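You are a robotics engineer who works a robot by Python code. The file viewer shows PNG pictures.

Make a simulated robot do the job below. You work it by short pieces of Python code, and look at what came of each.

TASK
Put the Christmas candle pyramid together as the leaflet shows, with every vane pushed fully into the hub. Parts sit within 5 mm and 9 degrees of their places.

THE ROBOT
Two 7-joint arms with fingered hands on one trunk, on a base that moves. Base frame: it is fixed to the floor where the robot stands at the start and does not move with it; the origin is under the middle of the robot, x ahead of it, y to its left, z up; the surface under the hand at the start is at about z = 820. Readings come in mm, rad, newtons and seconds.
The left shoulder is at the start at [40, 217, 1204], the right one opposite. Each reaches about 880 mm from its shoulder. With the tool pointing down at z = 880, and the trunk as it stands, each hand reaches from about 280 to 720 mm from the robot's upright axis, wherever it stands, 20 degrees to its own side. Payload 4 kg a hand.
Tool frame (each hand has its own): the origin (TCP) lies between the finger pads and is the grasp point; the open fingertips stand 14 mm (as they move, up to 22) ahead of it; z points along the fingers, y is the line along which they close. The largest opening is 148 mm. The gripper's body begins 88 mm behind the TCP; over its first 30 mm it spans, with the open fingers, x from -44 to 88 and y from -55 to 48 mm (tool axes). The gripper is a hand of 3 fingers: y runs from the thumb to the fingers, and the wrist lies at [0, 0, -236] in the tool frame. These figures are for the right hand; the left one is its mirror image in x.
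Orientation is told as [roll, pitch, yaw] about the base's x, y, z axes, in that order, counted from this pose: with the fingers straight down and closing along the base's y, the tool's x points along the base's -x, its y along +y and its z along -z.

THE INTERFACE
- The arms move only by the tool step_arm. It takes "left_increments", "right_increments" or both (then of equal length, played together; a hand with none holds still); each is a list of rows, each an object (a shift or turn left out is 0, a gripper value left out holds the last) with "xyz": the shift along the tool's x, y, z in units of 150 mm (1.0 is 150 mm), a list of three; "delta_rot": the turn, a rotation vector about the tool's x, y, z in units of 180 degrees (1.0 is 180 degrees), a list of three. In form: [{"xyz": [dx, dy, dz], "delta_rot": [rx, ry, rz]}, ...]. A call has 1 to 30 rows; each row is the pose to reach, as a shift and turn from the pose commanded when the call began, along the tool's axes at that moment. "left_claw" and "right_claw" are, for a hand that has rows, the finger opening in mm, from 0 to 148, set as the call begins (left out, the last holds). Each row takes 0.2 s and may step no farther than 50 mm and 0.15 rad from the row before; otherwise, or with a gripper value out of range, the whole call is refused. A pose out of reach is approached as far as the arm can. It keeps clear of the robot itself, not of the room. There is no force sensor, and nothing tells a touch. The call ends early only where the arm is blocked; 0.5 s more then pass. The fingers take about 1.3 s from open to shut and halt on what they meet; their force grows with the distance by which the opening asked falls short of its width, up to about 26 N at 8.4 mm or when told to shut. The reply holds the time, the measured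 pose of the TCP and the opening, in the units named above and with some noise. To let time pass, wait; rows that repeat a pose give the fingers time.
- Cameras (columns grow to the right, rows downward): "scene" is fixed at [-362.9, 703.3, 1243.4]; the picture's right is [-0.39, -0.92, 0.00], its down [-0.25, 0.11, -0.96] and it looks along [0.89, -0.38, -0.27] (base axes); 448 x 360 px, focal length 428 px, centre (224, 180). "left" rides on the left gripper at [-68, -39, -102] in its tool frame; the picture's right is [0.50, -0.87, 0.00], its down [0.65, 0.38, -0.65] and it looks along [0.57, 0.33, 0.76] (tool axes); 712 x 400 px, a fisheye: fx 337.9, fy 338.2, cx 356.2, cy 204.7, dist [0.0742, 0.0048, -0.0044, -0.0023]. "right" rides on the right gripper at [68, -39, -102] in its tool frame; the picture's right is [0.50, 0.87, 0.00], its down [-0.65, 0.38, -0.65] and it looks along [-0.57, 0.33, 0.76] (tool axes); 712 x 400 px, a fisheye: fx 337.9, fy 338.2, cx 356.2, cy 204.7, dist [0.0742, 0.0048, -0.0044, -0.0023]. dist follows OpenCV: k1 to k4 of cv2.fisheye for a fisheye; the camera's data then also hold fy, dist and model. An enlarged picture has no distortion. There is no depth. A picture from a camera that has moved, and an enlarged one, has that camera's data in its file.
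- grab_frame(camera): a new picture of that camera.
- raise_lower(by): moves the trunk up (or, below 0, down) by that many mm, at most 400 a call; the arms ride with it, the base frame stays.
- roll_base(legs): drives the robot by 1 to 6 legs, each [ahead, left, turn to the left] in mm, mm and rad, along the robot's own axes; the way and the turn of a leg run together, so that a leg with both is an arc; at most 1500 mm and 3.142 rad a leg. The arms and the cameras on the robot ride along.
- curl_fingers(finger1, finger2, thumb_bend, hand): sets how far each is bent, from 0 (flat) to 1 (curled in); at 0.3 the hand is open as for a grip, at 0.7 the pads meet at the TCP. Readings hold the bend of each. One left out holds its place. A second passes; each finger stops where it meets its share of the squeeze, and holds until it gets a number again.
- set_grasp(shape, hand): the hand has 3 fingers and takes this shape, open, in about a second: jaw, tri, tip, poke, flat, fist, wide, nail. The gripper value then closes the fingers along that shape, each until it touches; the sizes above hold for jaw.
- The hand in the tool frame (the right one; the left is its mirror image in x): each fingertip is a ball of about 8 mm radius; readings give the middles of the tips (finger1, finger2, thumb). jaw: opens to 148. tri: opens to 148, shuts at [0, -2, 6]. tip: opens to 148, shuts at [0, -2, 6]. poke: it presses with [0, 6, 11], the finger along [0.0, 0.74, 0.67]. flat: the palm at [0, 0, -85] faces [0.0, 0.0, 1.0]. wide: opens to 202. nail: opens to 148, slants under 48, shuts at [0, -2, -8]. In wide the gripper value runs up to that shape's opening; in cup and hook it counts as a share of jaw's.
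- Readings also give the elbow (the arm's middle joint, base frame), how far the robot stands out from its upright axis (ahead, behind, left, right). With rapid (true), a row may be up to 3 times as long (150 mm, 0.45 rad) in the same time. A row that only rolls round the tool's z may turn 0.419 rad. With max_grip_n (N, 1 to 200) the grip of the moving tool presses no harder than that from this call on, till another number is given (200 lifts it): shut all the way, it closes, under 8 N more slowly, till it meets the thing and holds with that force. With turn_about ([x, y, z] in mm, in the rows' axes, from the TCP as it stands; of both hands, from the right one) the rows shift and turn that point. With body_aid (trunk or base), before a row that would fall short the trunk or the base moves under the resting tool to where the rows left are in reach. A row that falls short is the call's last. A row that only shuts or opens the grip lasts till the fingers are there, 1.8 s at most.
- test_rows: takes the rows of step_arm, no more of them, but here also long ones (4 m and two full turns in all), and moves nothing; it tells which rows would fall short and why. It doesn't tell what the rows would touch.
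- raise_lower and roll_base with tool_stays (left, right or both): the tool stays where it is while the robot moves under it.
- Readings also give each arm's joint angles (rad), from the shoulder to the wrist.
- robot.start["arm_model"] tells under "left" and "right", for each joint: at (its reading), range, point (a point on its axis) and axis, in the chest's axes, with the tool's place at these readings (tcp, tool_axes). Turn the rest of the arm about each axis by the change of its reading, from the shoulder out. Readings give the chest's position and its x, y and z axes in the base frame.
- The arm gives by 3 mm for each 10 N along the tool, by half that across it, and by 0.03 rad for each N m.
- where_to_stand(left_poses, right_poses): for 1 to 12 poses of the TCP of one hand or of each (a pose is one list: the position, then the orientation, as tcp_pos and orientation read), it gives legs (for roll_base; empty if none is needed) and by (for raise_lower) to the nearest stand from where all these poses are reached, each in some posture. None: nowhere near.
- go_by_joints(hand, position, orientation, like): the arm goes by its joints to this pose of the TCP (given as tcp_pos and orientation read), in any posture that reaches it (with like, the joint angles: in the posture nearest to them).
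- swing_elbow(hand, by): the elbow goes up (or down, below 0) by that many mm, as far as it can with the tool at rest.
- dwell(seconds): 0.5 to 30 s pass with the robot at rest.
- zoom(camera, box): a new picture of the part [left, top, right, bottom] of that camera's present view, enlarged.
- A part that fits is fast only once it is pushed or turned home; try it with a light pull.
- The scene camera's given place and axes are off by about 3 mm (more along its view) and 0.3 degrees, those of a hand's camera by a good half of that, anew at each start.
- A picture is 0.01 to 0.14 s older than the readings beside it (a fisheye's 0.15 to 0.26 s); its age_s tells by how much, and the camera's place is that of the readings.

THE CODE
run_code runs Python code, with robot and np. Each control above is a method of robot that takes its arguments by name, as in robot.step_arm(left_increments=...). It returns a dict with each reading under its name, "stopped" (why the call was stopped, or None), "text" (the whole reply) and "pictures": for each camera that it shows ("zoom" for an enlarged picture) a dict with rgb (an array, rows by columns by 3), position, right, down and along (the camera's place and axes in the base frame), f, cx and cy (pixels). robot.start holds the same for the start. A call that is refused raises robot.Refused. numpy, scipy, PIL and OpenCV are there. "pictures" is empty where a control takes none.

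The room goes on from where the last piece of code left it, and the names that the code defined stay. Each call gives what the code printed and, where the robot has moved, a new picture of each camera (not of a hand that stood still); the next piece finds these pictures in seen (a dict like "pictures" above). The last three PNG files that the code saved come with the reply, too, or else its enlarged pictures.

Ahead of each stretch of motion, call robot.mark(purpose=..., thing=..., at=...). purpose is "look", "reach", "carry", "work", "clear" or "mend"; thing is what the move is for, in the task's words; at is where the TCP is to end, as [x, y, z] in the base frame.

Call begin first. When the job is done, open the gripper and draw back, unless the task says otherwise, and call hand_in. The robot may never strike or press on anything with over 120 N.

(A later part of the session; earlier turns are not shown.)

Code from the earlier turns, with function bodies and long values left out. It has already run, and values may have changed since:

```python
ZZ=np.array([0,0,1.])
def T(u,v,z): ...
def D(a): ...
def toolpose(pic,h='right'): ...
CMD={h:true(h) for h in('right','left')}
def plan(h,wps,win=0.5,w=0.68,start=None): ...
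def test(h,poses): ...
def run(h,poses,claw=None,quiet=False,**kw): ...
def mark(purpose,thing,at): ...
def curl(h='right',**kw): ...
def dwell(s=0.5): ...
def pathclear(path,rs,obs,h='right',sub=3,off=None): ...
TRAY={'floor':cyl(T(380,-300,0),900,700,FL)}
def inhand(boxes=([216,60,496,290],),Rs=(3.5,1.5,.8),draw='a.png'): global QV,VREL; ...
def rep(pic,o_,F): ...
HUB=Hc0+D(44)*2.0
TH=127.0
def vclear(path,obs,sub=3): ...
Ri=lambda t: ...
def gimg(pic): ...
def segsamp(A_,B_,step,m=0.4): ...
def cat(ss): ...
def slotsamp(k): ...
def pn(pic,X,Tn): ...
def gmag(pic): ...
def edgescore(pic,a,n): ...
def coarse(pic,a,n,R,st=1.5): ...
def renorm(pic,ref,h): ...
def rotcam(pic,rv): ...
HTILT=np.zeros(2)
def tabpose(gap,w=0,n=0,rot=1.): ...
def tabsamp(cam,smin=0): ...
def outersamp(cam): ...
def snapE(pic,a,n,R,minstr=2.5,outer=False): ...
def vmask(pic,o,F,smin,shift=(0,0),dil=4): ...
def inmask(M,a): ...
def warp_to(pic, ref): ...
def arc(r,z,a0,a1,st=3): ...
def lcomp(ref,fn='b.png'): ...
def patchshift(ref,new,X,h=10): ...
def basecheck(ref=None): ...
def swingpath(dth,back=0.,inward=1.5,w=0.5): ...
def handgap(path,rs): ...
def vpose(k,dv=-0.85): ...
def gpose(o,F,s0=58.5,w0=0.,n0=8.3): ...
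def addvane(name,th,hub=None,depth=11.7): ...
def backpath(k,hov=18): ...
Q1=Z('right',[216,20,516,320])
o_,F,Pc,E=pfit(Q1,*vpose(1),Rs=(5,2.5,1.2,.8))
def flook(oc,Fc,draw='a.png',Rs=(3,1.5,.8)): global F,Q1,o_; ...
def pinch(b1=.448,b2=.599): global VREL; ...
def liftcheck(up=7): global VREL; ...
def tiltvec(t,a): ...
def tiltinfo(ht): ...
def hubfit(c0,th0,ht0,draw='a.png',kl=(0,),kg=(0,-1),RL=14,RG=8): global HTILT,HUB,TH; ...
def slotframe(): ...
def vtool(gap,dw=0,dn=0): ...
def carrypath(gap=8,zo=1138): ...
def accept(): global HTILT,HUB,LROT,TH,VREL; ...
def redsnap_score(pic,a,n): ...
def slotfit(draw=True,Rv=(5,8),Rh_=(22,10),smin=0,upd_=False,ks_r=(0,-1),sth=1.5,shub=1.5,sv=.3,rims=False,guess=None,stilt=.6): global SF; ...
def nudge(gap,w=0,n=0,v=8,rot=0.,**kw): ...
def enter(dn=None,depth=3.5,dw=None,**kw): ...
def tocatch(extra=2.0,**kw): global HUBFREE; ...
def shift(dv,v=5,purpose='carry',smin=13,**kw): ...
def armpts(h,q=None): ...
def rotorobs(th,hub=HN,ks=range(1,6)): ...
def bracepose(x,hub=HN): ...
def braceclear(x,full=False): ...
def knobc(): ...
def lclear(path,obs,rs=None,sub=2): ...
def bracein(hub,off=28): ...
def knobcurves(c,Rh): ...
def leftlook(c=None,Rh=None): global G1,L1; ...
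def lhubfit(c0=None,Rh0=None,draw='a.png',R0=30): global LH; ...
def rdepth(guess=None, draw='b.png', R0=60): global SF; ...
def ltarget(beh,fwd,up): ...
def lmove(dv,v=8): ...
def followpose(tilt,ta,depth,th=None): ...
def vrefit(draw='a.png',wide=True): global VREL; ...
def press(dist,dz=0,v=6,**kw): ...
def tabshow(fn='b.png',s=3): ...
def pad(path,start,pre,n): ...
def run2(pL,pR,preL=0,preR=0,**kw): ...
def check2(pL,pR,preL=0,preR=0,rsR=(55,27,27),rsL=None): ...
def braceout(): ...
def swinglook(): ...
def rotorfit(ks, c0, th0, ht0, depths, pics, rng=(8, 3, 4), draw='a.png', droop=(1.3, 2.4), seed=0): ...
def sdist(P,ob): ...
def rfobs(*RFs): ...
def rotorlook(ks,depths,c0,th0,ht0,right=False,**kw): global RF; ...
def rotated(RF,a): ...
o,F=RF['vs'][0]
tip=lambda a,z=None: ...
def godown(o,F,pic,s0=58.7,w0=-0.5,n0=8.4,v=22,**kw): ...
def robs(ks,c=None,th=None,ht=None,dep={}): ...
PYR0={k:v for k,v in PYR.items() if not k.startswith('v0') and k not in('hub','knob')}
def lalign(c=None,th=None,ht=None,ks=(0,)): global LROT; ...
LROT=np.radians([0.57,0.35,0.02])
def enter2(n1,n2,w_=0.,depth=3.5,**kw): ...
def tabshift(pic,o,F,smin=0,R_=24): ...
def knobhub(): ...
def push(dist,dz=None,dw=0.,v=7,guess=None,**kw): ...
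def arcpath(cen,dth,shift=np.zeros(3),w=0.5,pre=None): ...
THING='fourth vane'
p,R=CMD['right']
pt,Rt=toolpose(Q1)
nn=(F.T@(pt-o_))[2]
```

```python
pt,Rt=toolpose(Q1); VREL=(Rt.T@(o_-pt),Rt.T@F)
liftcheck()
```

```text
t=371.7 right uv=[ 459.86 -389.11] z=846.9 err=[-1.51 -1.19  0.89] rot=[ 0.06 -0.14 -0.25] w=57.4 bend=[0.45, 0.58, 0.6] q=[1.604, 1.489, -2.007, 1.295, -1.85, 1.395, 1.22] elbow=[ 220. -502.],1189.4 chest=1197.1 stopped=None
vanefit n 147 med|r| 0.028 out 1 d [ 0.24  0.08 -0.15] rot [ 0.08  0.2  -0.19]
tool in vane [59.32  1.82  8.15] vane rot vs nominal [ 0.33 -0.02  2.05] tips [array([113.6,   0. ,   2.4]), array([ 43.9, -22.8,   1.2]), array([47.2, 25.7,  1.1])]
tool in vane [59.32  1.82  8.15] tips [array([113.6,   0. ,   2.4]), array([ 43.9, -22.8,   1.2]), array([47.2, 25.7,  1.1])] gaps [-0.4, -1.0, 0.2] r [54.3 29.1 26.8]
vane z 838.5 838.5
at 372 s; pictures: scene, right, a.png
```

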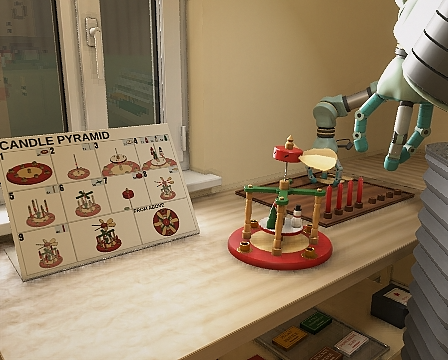

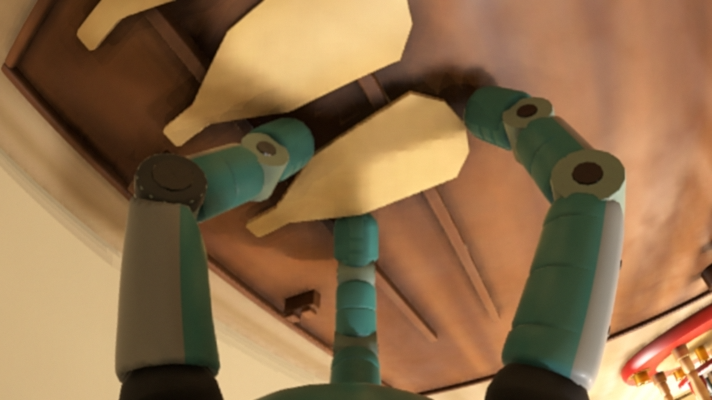

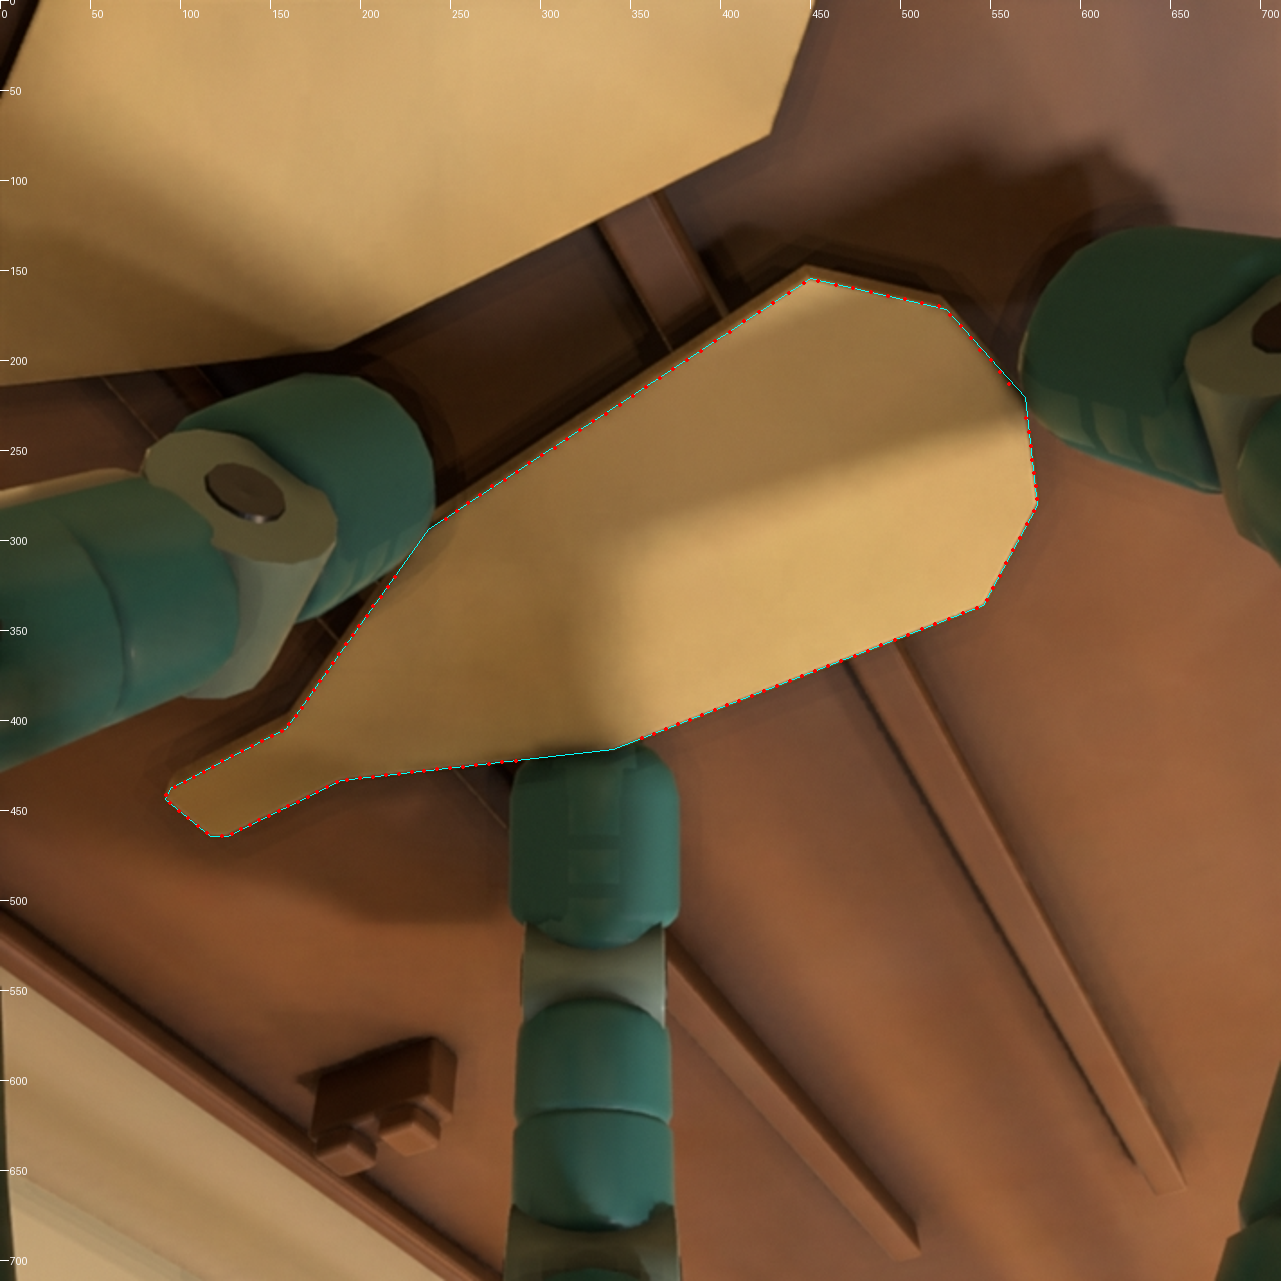

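```python
curl('right',finger2=.598)
o1,F1b=inhand(boxes=([216,40,516,340],),draw=None); rep(QV[0],o1,F1b)
LROT0=LROT.copy()
hubfit(T(174,88,1044.5),127.9,tiltvec(6.3,235),RL=14,RG=6)
```

```text
[0.45, 0.58, 0.6] [[47.1, 27.0, 5.7], [-25.2, 14.5, 7.1], [0.5, -26.8, 6.9]] None
vanefit n 147 med|r| 0.022 out 2 d [ 0.   -0.02 -0.03] rot [-0.    0.03 -0.03]
tool in vane [59.31  1.84  8.18] vane rot vs nominal [0.32 0.01 2.02] tips [array([113.6,   0.1,   2.5]), array([ 43.9, -22.8,   1.2]), array([47.2, 25.7,  1.1])]
tool in vane [59.31  1.84  8.18] tips [array([113.6,   0.1,   2.5]), array([ 43.9, -22.8,   1.2]), array([47.2, 25.7,  1.1])] gaps [-0.4, -1.1, 0.3] r [54.3 29.1 26.8]
[(94, 0.92), (11, 0.53), (145, 0.76), (72, 0.37)] hub [174.7  87.9] 1044.3 th 127.5 tilt (6.19, 227.0)
at 373 s; pictures: scene, a.png
```

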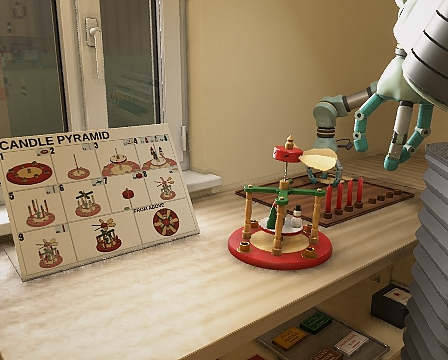

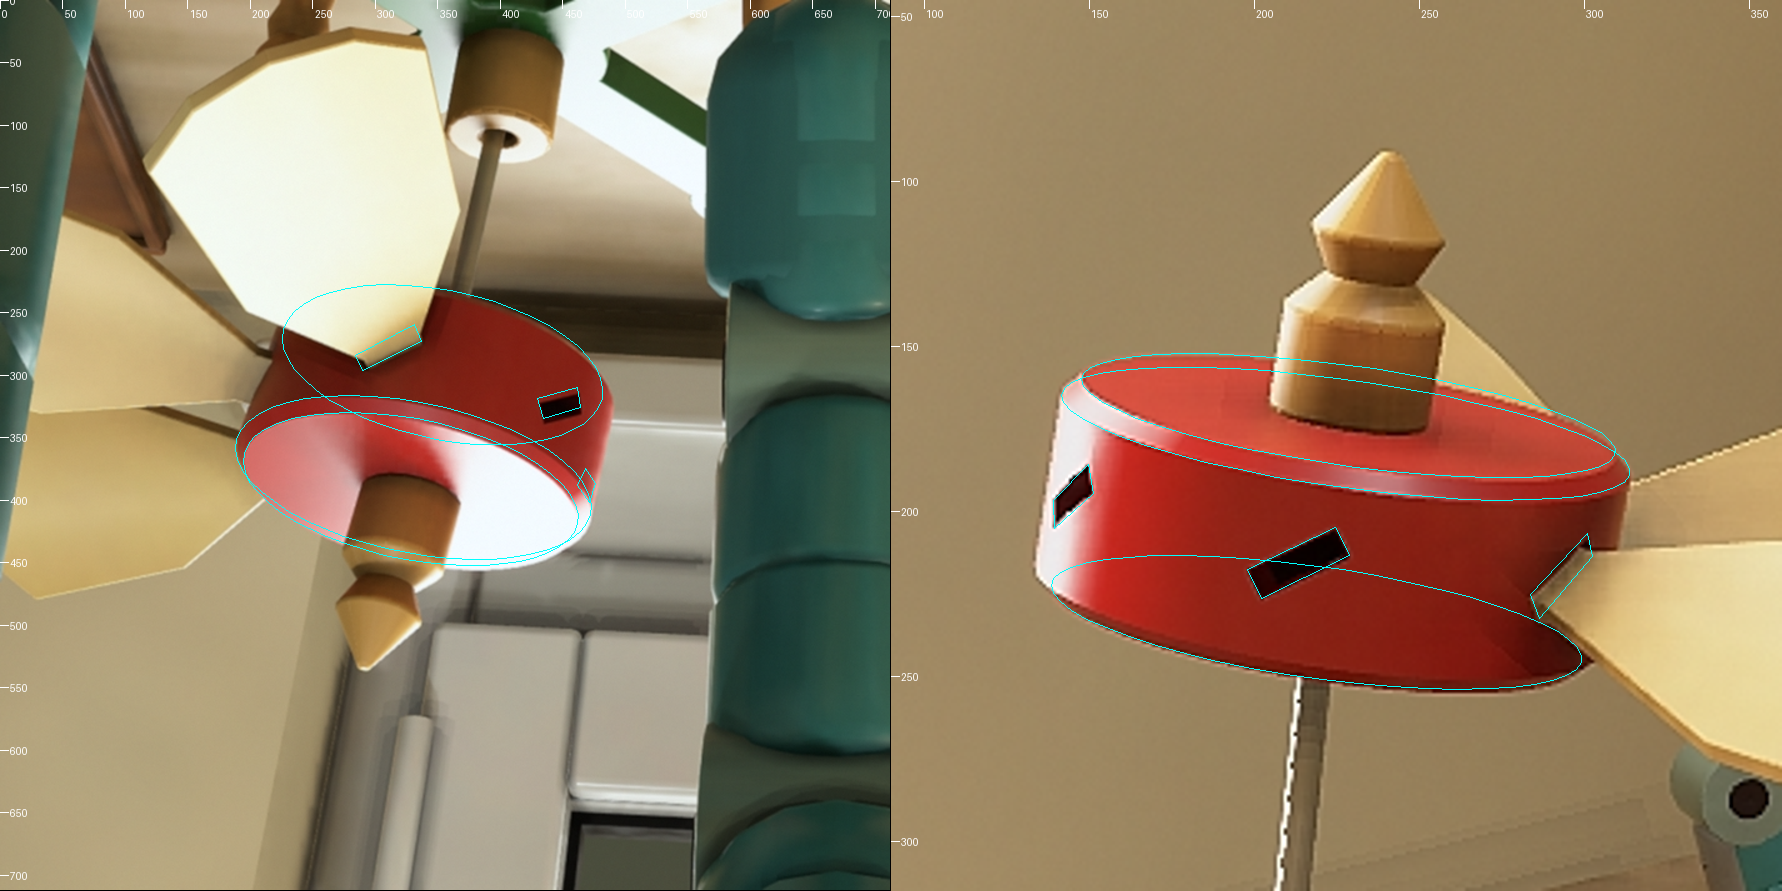

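```python
lalign(); hubfit(HUB,TH,HTILT,RL=3,RG=2); LROT=LROT0.copy()
HUB=HUB+T(-1.,0,0)-T(0,0,0)
path=carrypath(gap=6.5)
OB={**PYR0,**robs((1,2,3),dep={3:11.7}),**{k:v for k,v in TRAY.items() if k!='floor'}}
r=test('right',path); c1=pathclear(path,[55,29,27],OB); c2=vclear(path,OB); print(c1); print(c2)
if 'every row' in r['text'] and c1[0][0]>15 and c2[0][0]>1.5:
    mark('carry',THING,path[-1][0]); run('right',path)
    vrefit(wide=False,draw='b.png'); d,rv=slotfit(Rv=(6,16),shub=2.5,Rh_=(22,20))
```

```text
lrot [-0.38  0.27  0.31] x [-1.05 -0.04  0.37] n 129 med 0.28
[(129, 0.4), (36, 0.26), (161, 0.81), (71, 0.34)] hub [174.8  87.9] 1044.3 th 127.7 tilt (6.31, 228.0)
27 rows: every row is in reach
right fingertips at the last pose, as now bent (base frame): [[323.0, 296.0, 1049.0], [389.0, 269.0, 1035.0], [362.0, 237.0, 1060.0]]
[(30.9, 'knob', 'f1t', 16), (37.5, 'V3', 'f1t', 13), (41.1, 'hub', 'f2d', 26), (44.8, 'V1', 'tht', 26), (55.5, 'shaft', 'f2t', 19)]
[(2.6, 'hub', 26), (20.9, 'knob', 20), (24.5, 'V1', 26), (29.7, 'shaft', 26)]
t=379.4 right uv=[116.13 164.4 ] z=1054.9 err=[-0.99 -1.98  3.04] rot=[ 0.06 -0.08  0.04] w=57.4 bend=[0.45, 0.59, 0.6] q=[1.705, 0.152, -1.602, 1.011, -1.916, 2.393, 2.817] elbow=[199. -53.],1246.8 chest=1196.7 stopped=None
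vane moved [-0.16 -0.2  -0.26 -0.21 -0.17  0.01] n 99 med 0.33
tool in vane [59.5   2.    8.33] tips [array([114.8,   0.9,   2.1]), array([ 44. , -22.6,   1.3]), array([47.3, 25.9,  1.4])] gaps [0.9, -1.3, 0.4] r [55.4 29.1 26.8]
vane az 127.7 pitch 1.3 slant 28.8 z at mouth 1045.3
n/med [(68, 0.07), (36, 0.38), (54, 0.45), (13, 1.38), (102, 0.17), (88, 0.31), (36, 0.28), (19, 0.37)]
x [ 0.72 -1.1  -0.5  -0.42  0.84  0.28 -0.03  0.21  0.3   0.2   0.06 -0.   -0.07  0.01 -0.  ]
TAB gap 5.59 w 0.85 n -0.05 rot(roll,pitch,yaw) [ 0.41  0.76 -0.08] hub uv [174.24  86.7 ] z 1043.76 th 127.29 tilt (6.95, 233.0)
at 379 s; pictures: scene, right, b.png, a.png
```

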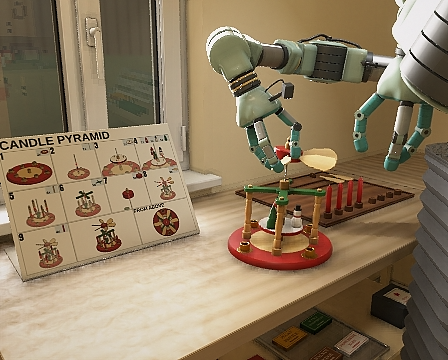

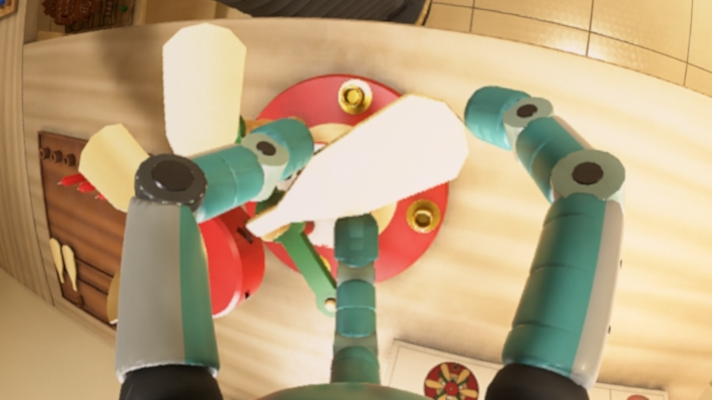

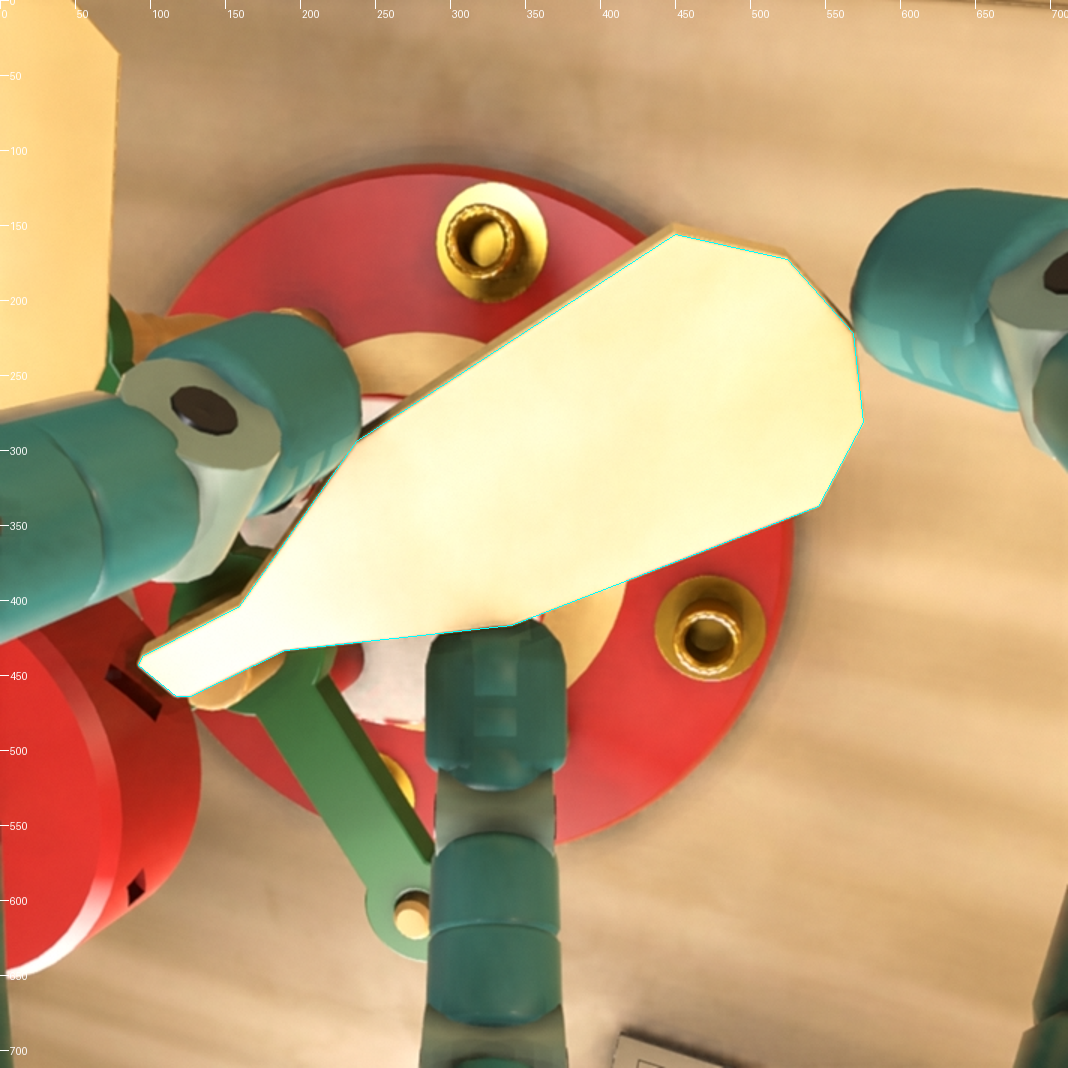

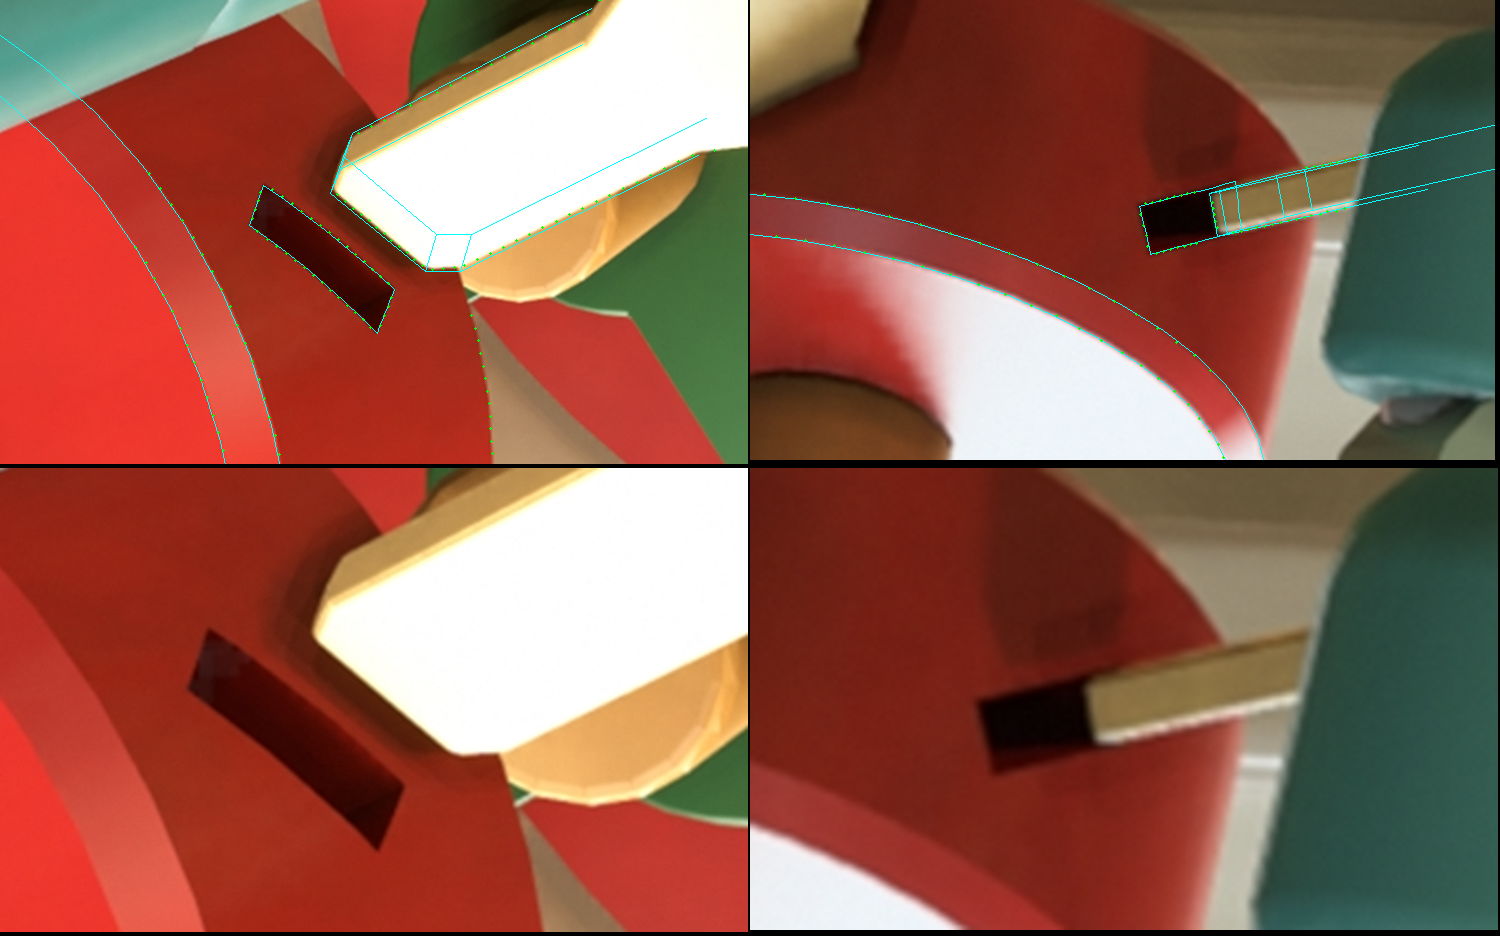

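```python
nudge(1.3,-0.3,0.4,Rv=(6,10))
```

```text
t=380.3 right uv=[118.99 162.46] z=1052.9 err=[-1.87 -1.46  1.35] rot=[-0.01 -0.07  0.09] w=57.4 bend=[0.45, 0.59, 0.6] q=[1.703, 0.159, -1.604, 1.014, -1.916, 2.393, 2.813] elbow=[200. -53.],1239.7 chest=1196.7 stopped=None
n/med [(66, 0.09), (37, 0.4), (54, 0.72), (9, 2.37), (96, 0.33), (90, 0.22), (24, 0.19), (11, 0.44)]
x [ 0.29  0.71  0.19  0.17  0.04 -0.05 -0.01  0.11  0.1  -0.22 -0.11  0.13 -0.02 -0.04  0.06]
TAB gap 2.02 w -0.30 n -0.88 rot(roll,pitch,yaw) [ 0.38  0.66 -0.02] hub uv [174.69  87.31] z 1043.95 th 127.45 tilt (7.01, 233.0)
asked [-4.29 -1.15  0.45] got [-3.58 -1.15 -0.83]
at 380 s; pictures: scene, right, a.png
```

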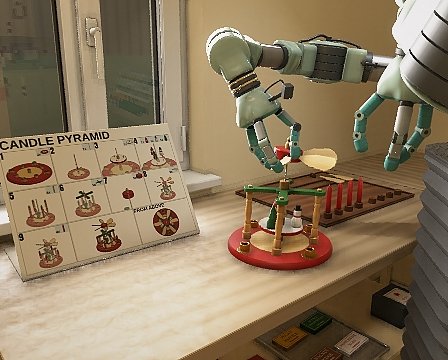

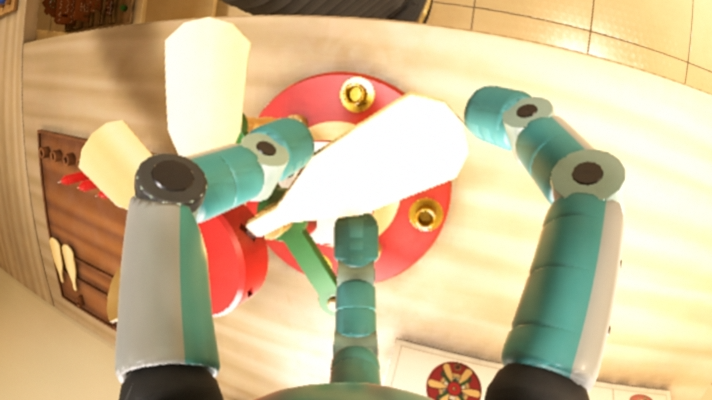

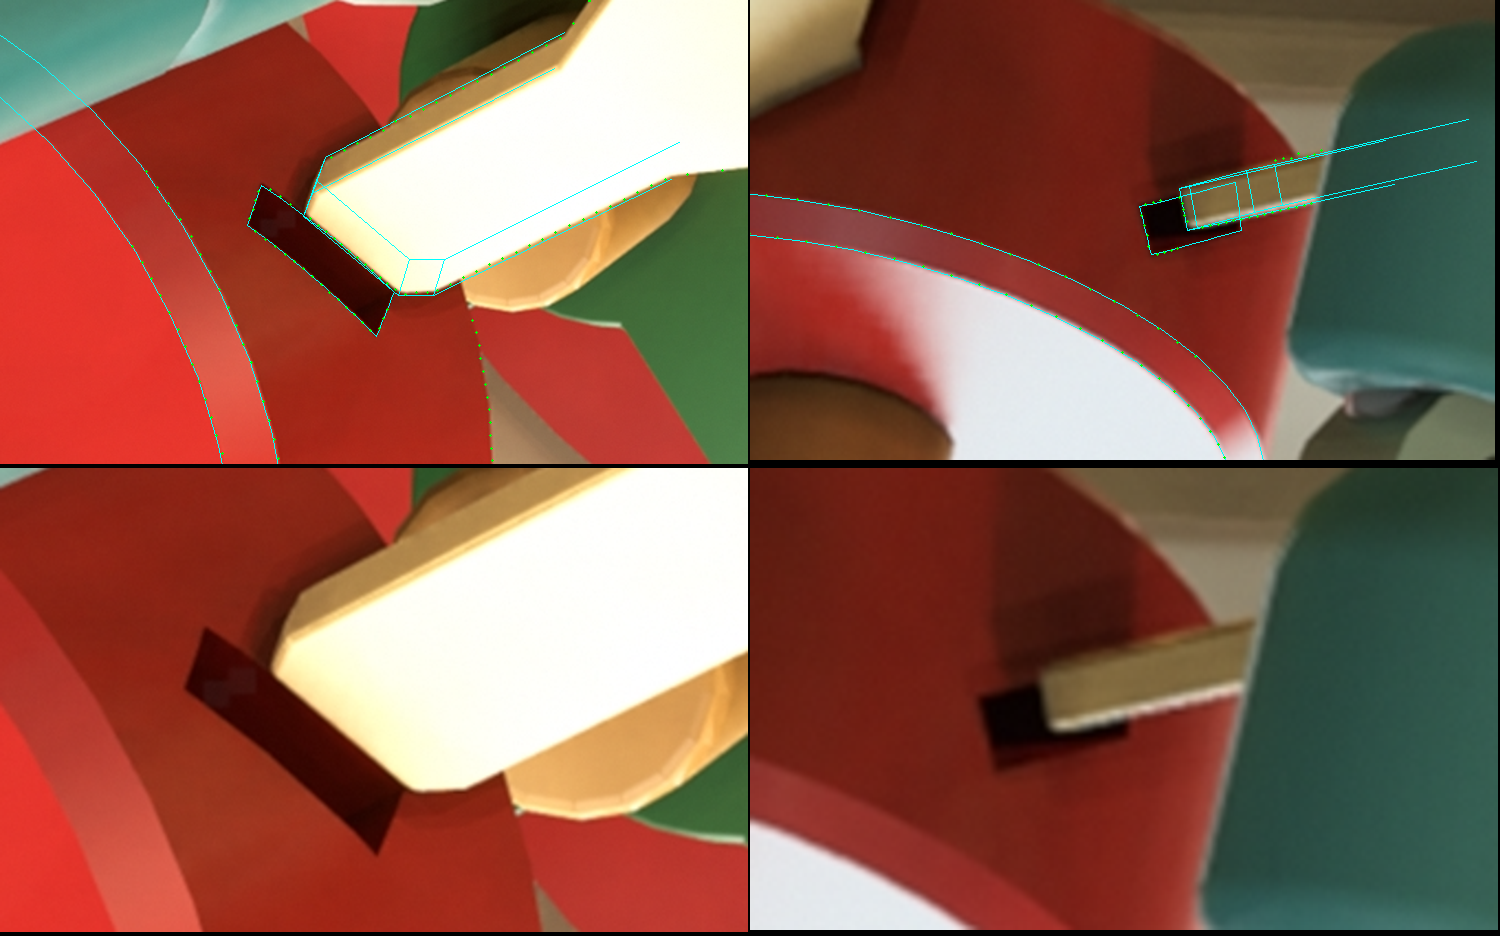

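```python
def sweepin(wps,smin=4,g=0.,**kw):
    accept(); d0=SF['d'].copy(); H0_=HUB.copy(); w_=[(*tabpose(a,b,c,0),v) for a,b,c,v in wps]; mark('carry',THING,w_[-1][0])
    run('right',plan('right',w_,win=0.2))
    d,rv=slotfit(smin=smin,shub=2.5,Rv=(6,10),guess=-slotframe()[:,0]*g,Rh_=(36,16),**kw); print('got',(d-d0).round(2),'hub',(SF['Fs'].T@(SF['c']-H0_)).round(1))
sweepin([(-1.2,-0.1,-0.7,5),(-3.5,0.,0.5,2.2)],g=1.)
```

```text
t=382.7 right uv=[122.79 159.17] z=1055.4 err=[-1.99 -0.6   2.72] rot=[-0.06 -0.1   0.18] w=57.4 bend=[0.45, 0.59, 0.6] q=[1.709, 0.173, -1.607, 1.025, -1.915, 2.396, 2.808] elbow=[202. -58.],1246.6 chest=1196.7 stopped=None
n/med [(51, 0.15), (19, 0.22), (54, 0.62), (20, 2.73), (81, 0.48), (98, 0.35), (18, 0.22), (1, 0.15)]
x [ 0.61  1.94  0.89 -1.07  0.3   0.48  0.03  0.16 -0.01  0.16  0.13  0.23  0.12 -0.04  0.34]
TAB gap -2.06 w 0.39 n 0.35 rot(roll,pitch,yaw) [0.45 1.92 0.94] hub uv [176.37  88.25] z 1044.81 th 126.38 tilt (7.12, 238.0)
got [-4.08  0.68  1.24] hub [-0.2 -1.3  1.7]
at 383 s; pictures: scene, right, a.png
```

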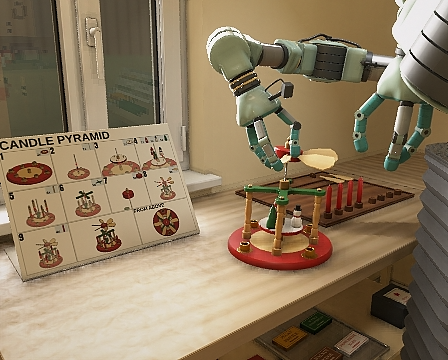

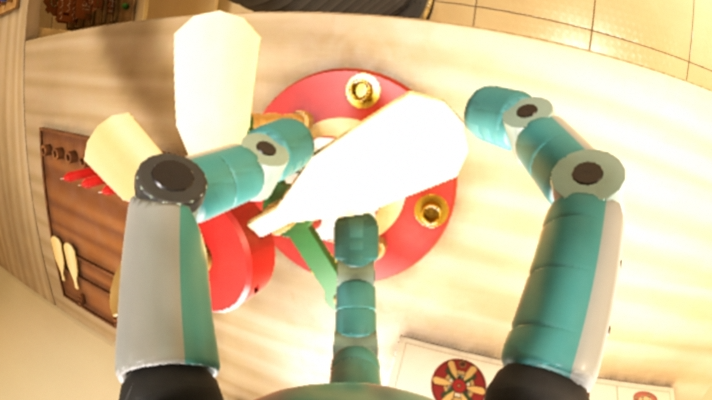

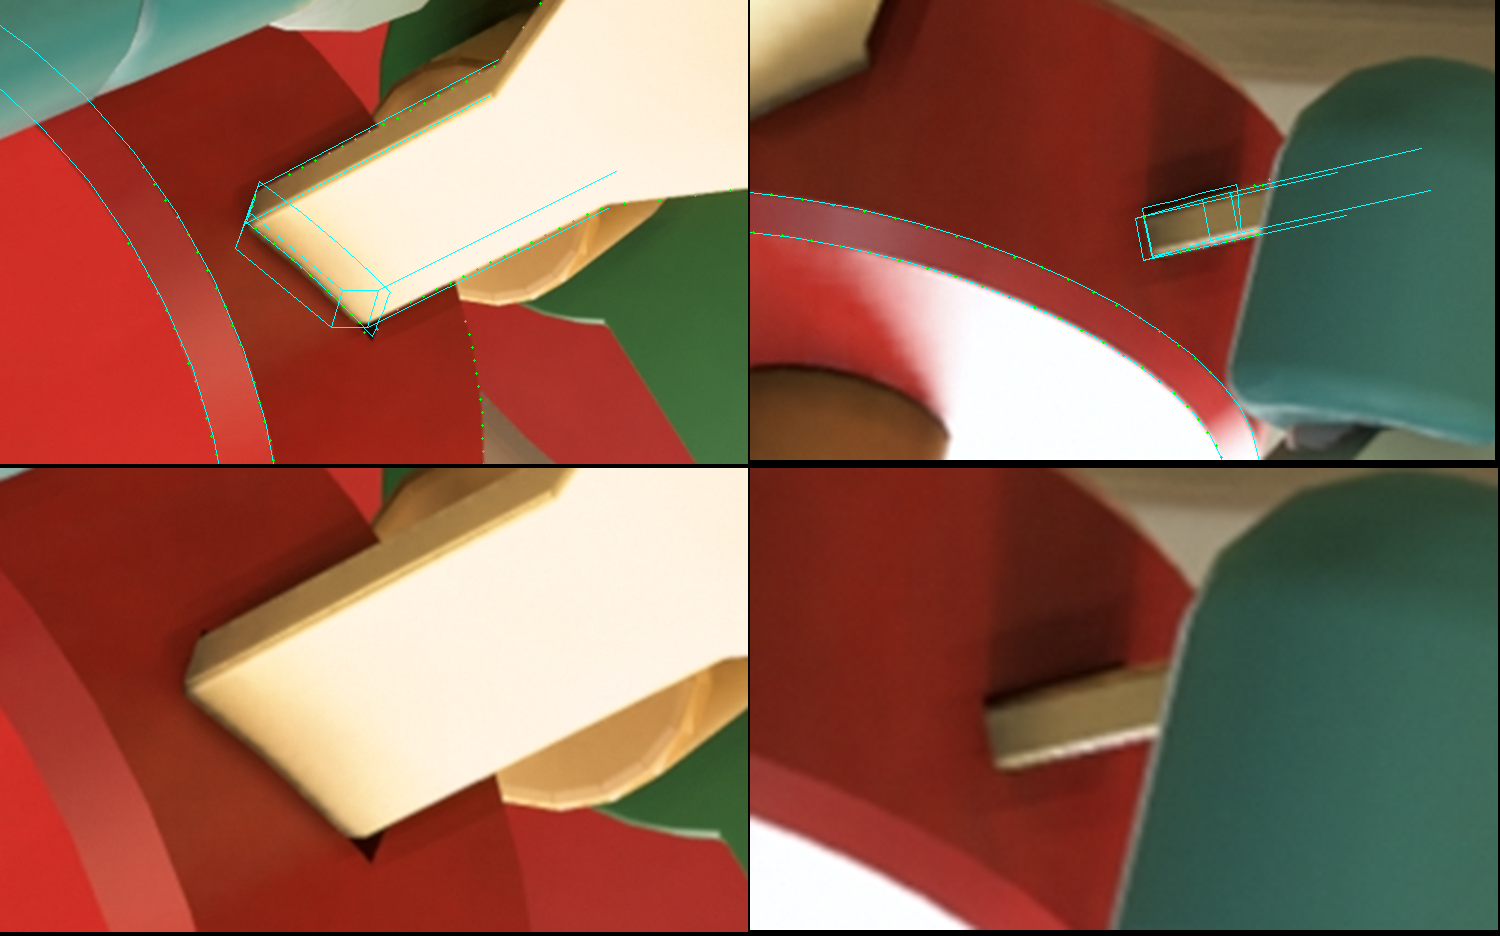

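```python
d,rv=slotfit(smin=4,rims=True,shub=2.5,sth=.8,stilt=1,Rv=(6,10),guess=slotframe()[:,0]*0.2+ZZ*.5,Rh_=(24,16),draw=False); accept()
pR=plan('right',[(*tabpose(SF['d'][0]-3.2,SF['d'][1]-0.5,SF['d'][2]-0.5,0),4)],win=0.2)
pL,pb,Rb,back=bracein(knobhub()+D(307)*1.,off=26)
OB={**PYR0,**robs((1,2,3),dep={3:11.7}),'held':('plate',SF['o'],SF['F'])}; print(lclear(pL,OB)); ok=check2(pL,pR,0,0,rsR=(55,29,27))
if ok and lclear(pL,OB)[0][0]>5:
    mark('reach','steady the hub by its knob',pb); run2(pL,pR,0,0)
    vrefit(draw=None,wide=False); rdepth(4.5); lhubfit()
```

```text
n/med [(51, 0.14), (15, 0.39), (54, 0.42), (22, 1.72), (83, 0.26), (97, 0.24)]
x [ 1.66  1.18  0.23 -0.62  0.29  0.78  0.02  0.16 -0.05 -0.03  0.02  0.31 -0.1  -0.07  0.39]
TAB gap -1.98 w 0.15 n 0.30 rot(roll,pitch,yaw) [0.08 1.74 0.53] hub uv [176.47  88.2 ] z 1044.69 th 126.83 tilt (7.03, 240.0)
[(9.1, 'knob', 'tht', 13), (11.2, 'hub', 'f1t', 13), (24.8, 'V2', 'f1t', 13), (29.5, 'rfore', 'body', 13), (31.3, 'Rthm', 'thd', 10), (32.2, 'V1', 'f1t', 13), (33.8, 'V3', 'f1t', 13)]
hands (29.2, 10, 'thd', 'thm') arm (29.0, 13) 14 rows every row is in reach
left fingertips at the last pose, as now bent (base frame): [[444.0, 171.0, 1078.0], [490.0, 141.0, 1097.0], [452.0, 204.0, 1104.0]]
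right fingertips at the last pose, as now ben
t=387.0 left uv=[173.17  54.99] z=1090.3 err=[-1.56 -1.7  -0.73] rot=[-0.28  0.18  0.17] w=27.4 bend=[0.67, 0.47, 0.56] q=[1.894, -0.028, -1.649, 1.998, -2.634, 1.735, 1.991] elbow=[-111.  233.],1307.3 chest=1196.7 stopped=None
t=387.0 right uv=[124.84 156.13] z=1055.3 err=[-1.84 -1.21  3.4 ] rot=[ 0.06 -0.02  0.1 ] w=57.4 bend=[0.45, 0.59, 0.6] q=[1.707, 0.18, -1.606, 1.035, -1.915, 2.393, 2.812] elbow=[203. -57.],1243.7 chest=1196.7 stopped=None
vane moved [ 0.03 -0.36 -0.18 -0.1  -0.02  0.28] n 97 med 0.32
tool in vane [59.52  1.7   8.16] tips [array([114.8,  -0. ,   1.8]), array([ 43.7, -22.7,   1.1]), array([47.7, 25.8,  1.3])] gaps [0.8, -1.1, 0.2] r [55.4 29.1 26.8]
vane az 128.4 pitch 1.8 slant 28.7 z at mouth 1046.0
depth 4.71 x [-0.03  0.16  0.27  0.23  0.2  -0.21  0.21  0.16 -0.01 -0.42 -1.48 -0.21] n [46, 52, 76] hub [175.8  86.8] 1044.8
n 176 med 0.17 x [ 0.67 -2.67 -0.45 -0.56  0.2 ] f1: r 26.7 az 256 above top 24.6; behind(307) 16.6 fwd(37) -20.7
at 387 s; pictures: scene, left, b.png, a.png
```

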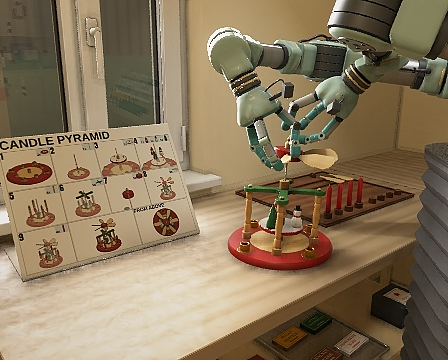

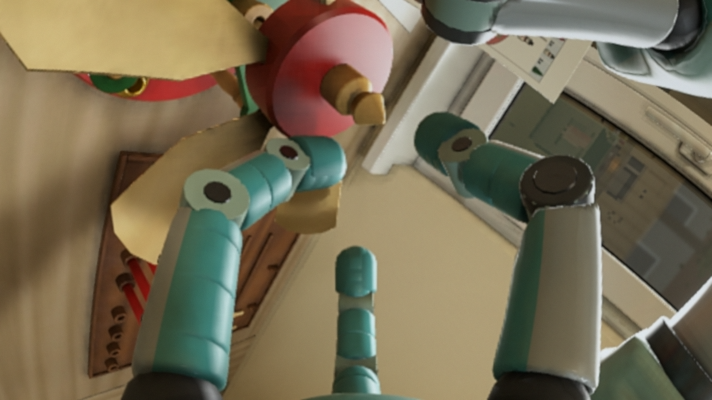

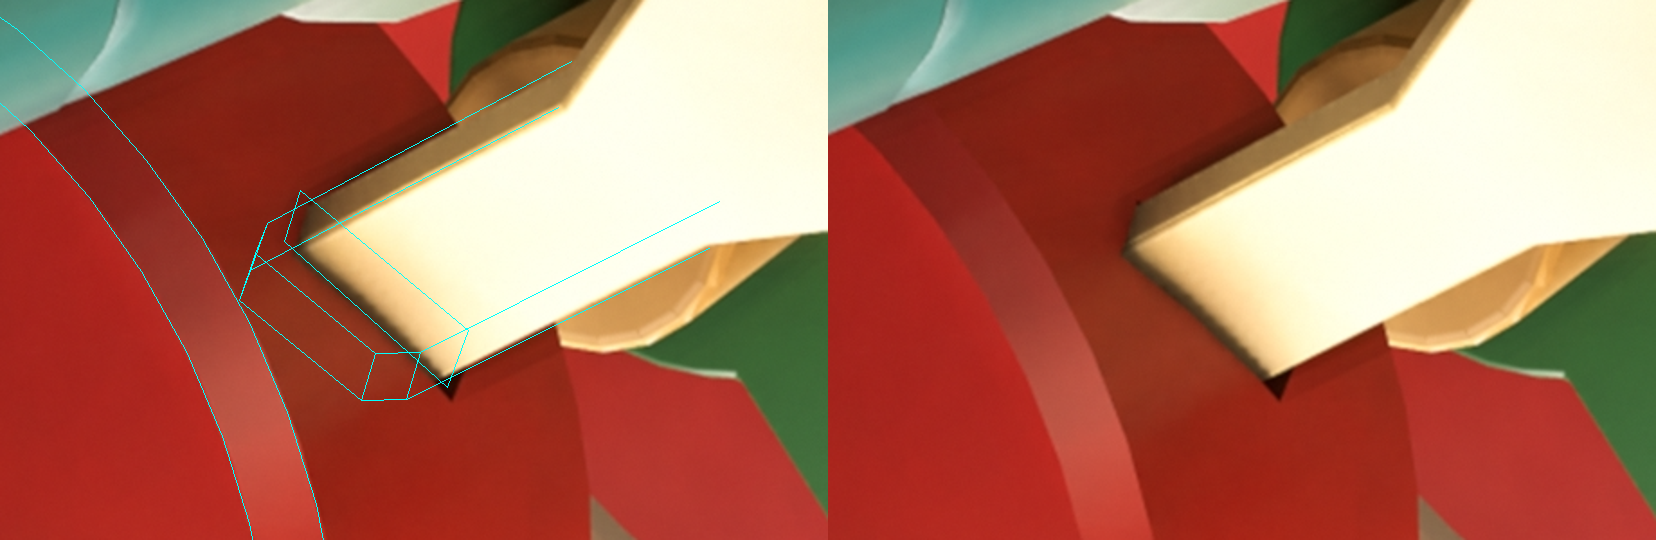

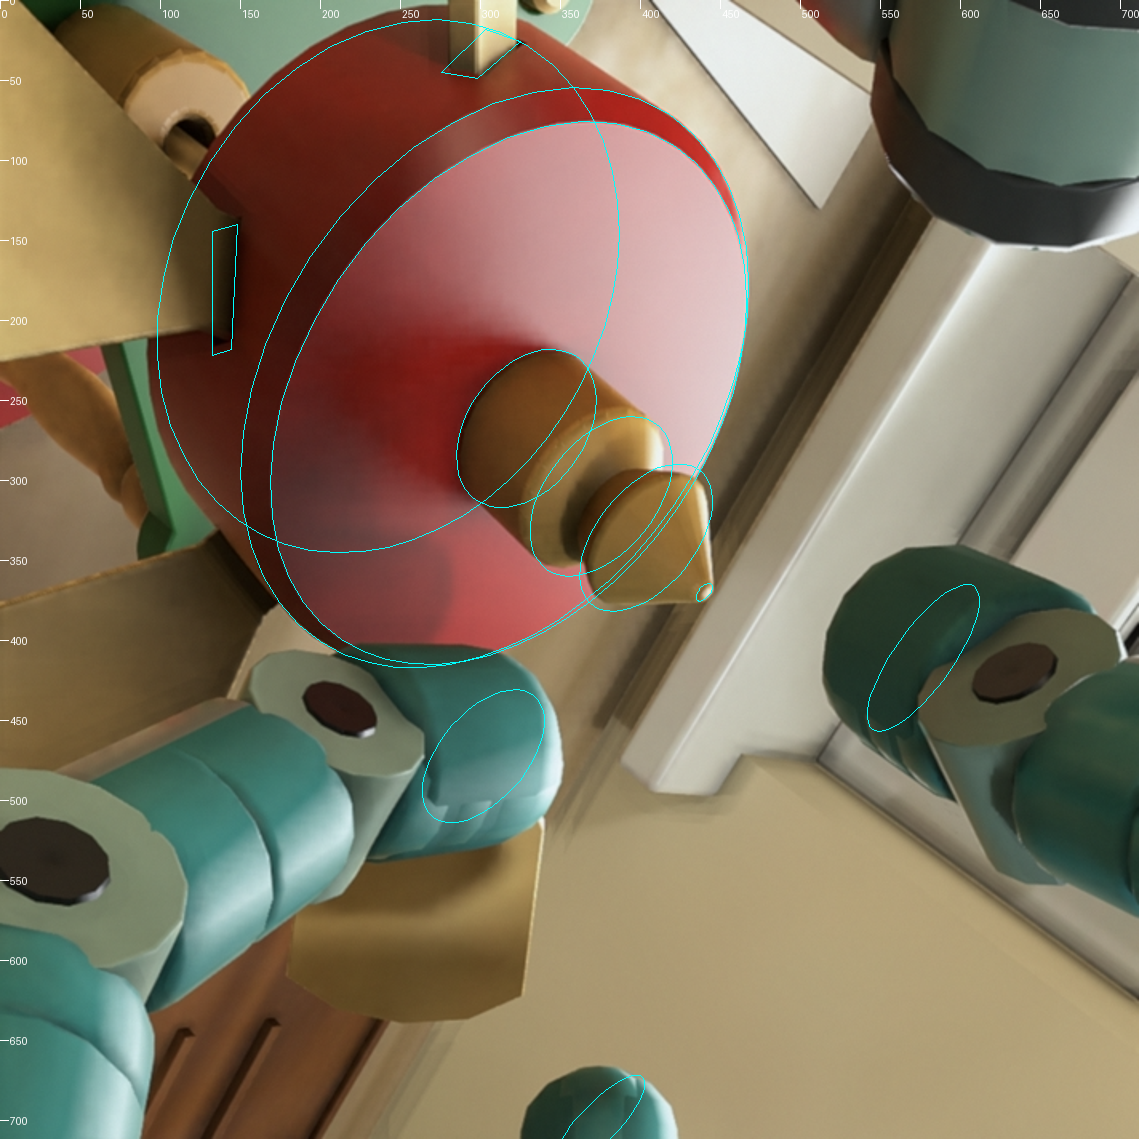

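```python
pt_=ltarget(19.0,-0.5,14.3); p,R=CMD['left']; path=plan('left',[(pt_+D(307)*1.5-D(37)*5,R,30),(pt_,R,15)],win=0.3)
print(lclear(path,OB)); mark('reach','steady the hub by its knob',pt_); run('left',path); lhubfit(LH['c'],LH['Rh'],R0=16)
```

```text
[(-0.1, 'knob', 'f1d', 6), (4.0, 'hub', 'f1t', 6), (16.1, 'V3', 'f1t', 6), (17.2, 'V2', 'f1d', 6), (22.2, 'shaft', 'f1t', 6), (23.4, 'V1', 'f1d', 6), (24.1, 'rfore', 'body', 6)]
t=388.7 left uv=[191.4   66.47] z=1083.6 err=[-1.54 -1.52 -0.18] rot=[-0.24  0.21  0.24] w=27.4 bend=[0.67, 0.47, 0.56] q=[1.864, -0.026, -1.662, 1.929, -2.639, 1.688, 1.951] elbow=[-111.  234.],1295.8 chest=1196.7 stopped=None
n 154 med 0.23 x [0.01 0.38 0.36 0.22 0.16] f1: r 19.2 az 305 above top 15.7; behind(307) 19.2 fwd(37) -0.5
at 389 s; pictures: scene, left, a.png
```

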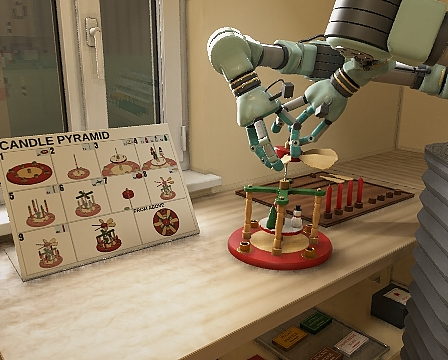

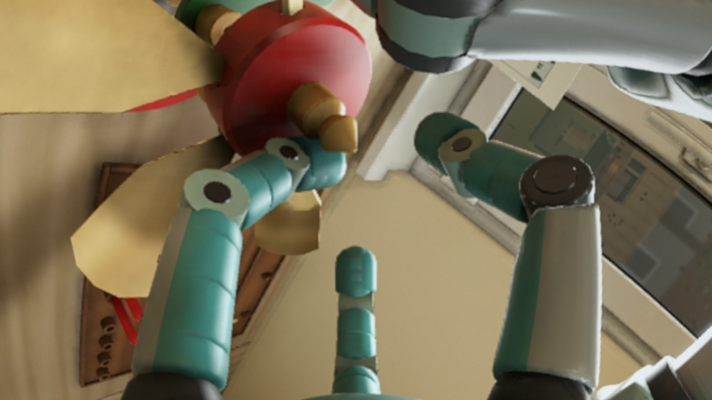

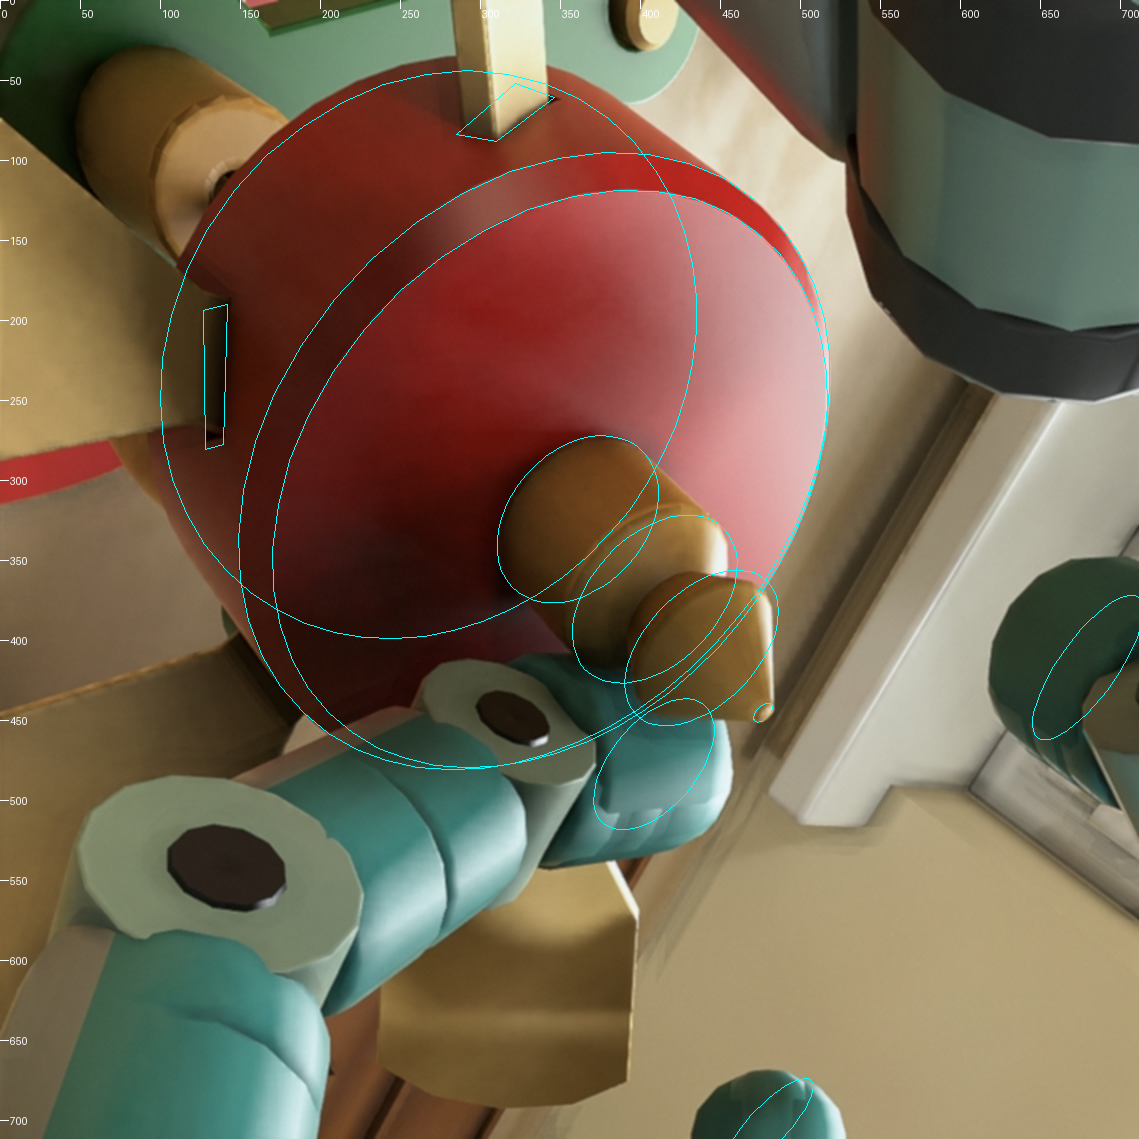

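```python
push(13,dz=-0.6,dw=-0.5,v=8)
```

```text
t=390.9 right uv=[132.68 146.95] z=1053.0 err=[-2.48 -0.51  2.36] rot=[ 0.05 -0.09  0.11] w=57.3 bend=[0.45, 0.59, 0.6] q=[1.705, 0.213, -1.606, 1.068, -1.915, 2.389, 2.815] elbow=[212. -70.],1245.3 chest=1196.7 stopped=None
vane moved [ 1.52  2.38 -1.67  2.53  1.91  0.84] n 58 med 0.48
tool in vane [57.64 -0.77 11.12] tips [array([113.1,  -3.6,   6.7]), array([ 41.7, -25.3,   4.6]), array([46.4, 23.1,  2.8])] gaps [-0.2, 2.0, -1.8] r [55.4 29.1 26.8]
vane az 130.1 pitch 0.4 slant 31.2 z at mouth 1044.3
depth 17.64 x [ 0.04  0.07  0.27 -1.22 -0.25 -0.37  3.83  0.01  0.01 -1.25 -0.3   0.9 ] n [5, 16, 80] hub [174.4  87.9] 1043.9
tilt (6.69, 230.0) th 130.3 [-11.0, 7.4, 5.5]
n 140 med 0.43 x [-1.38 -0.22 -2.27 -2.23 -0.49] f1: r 21.0 az 307 above top 17.1; behind(307) 21.0 fwd(37) 0.0
at 392 s; pictures: scene, right, b.png, a.png
```

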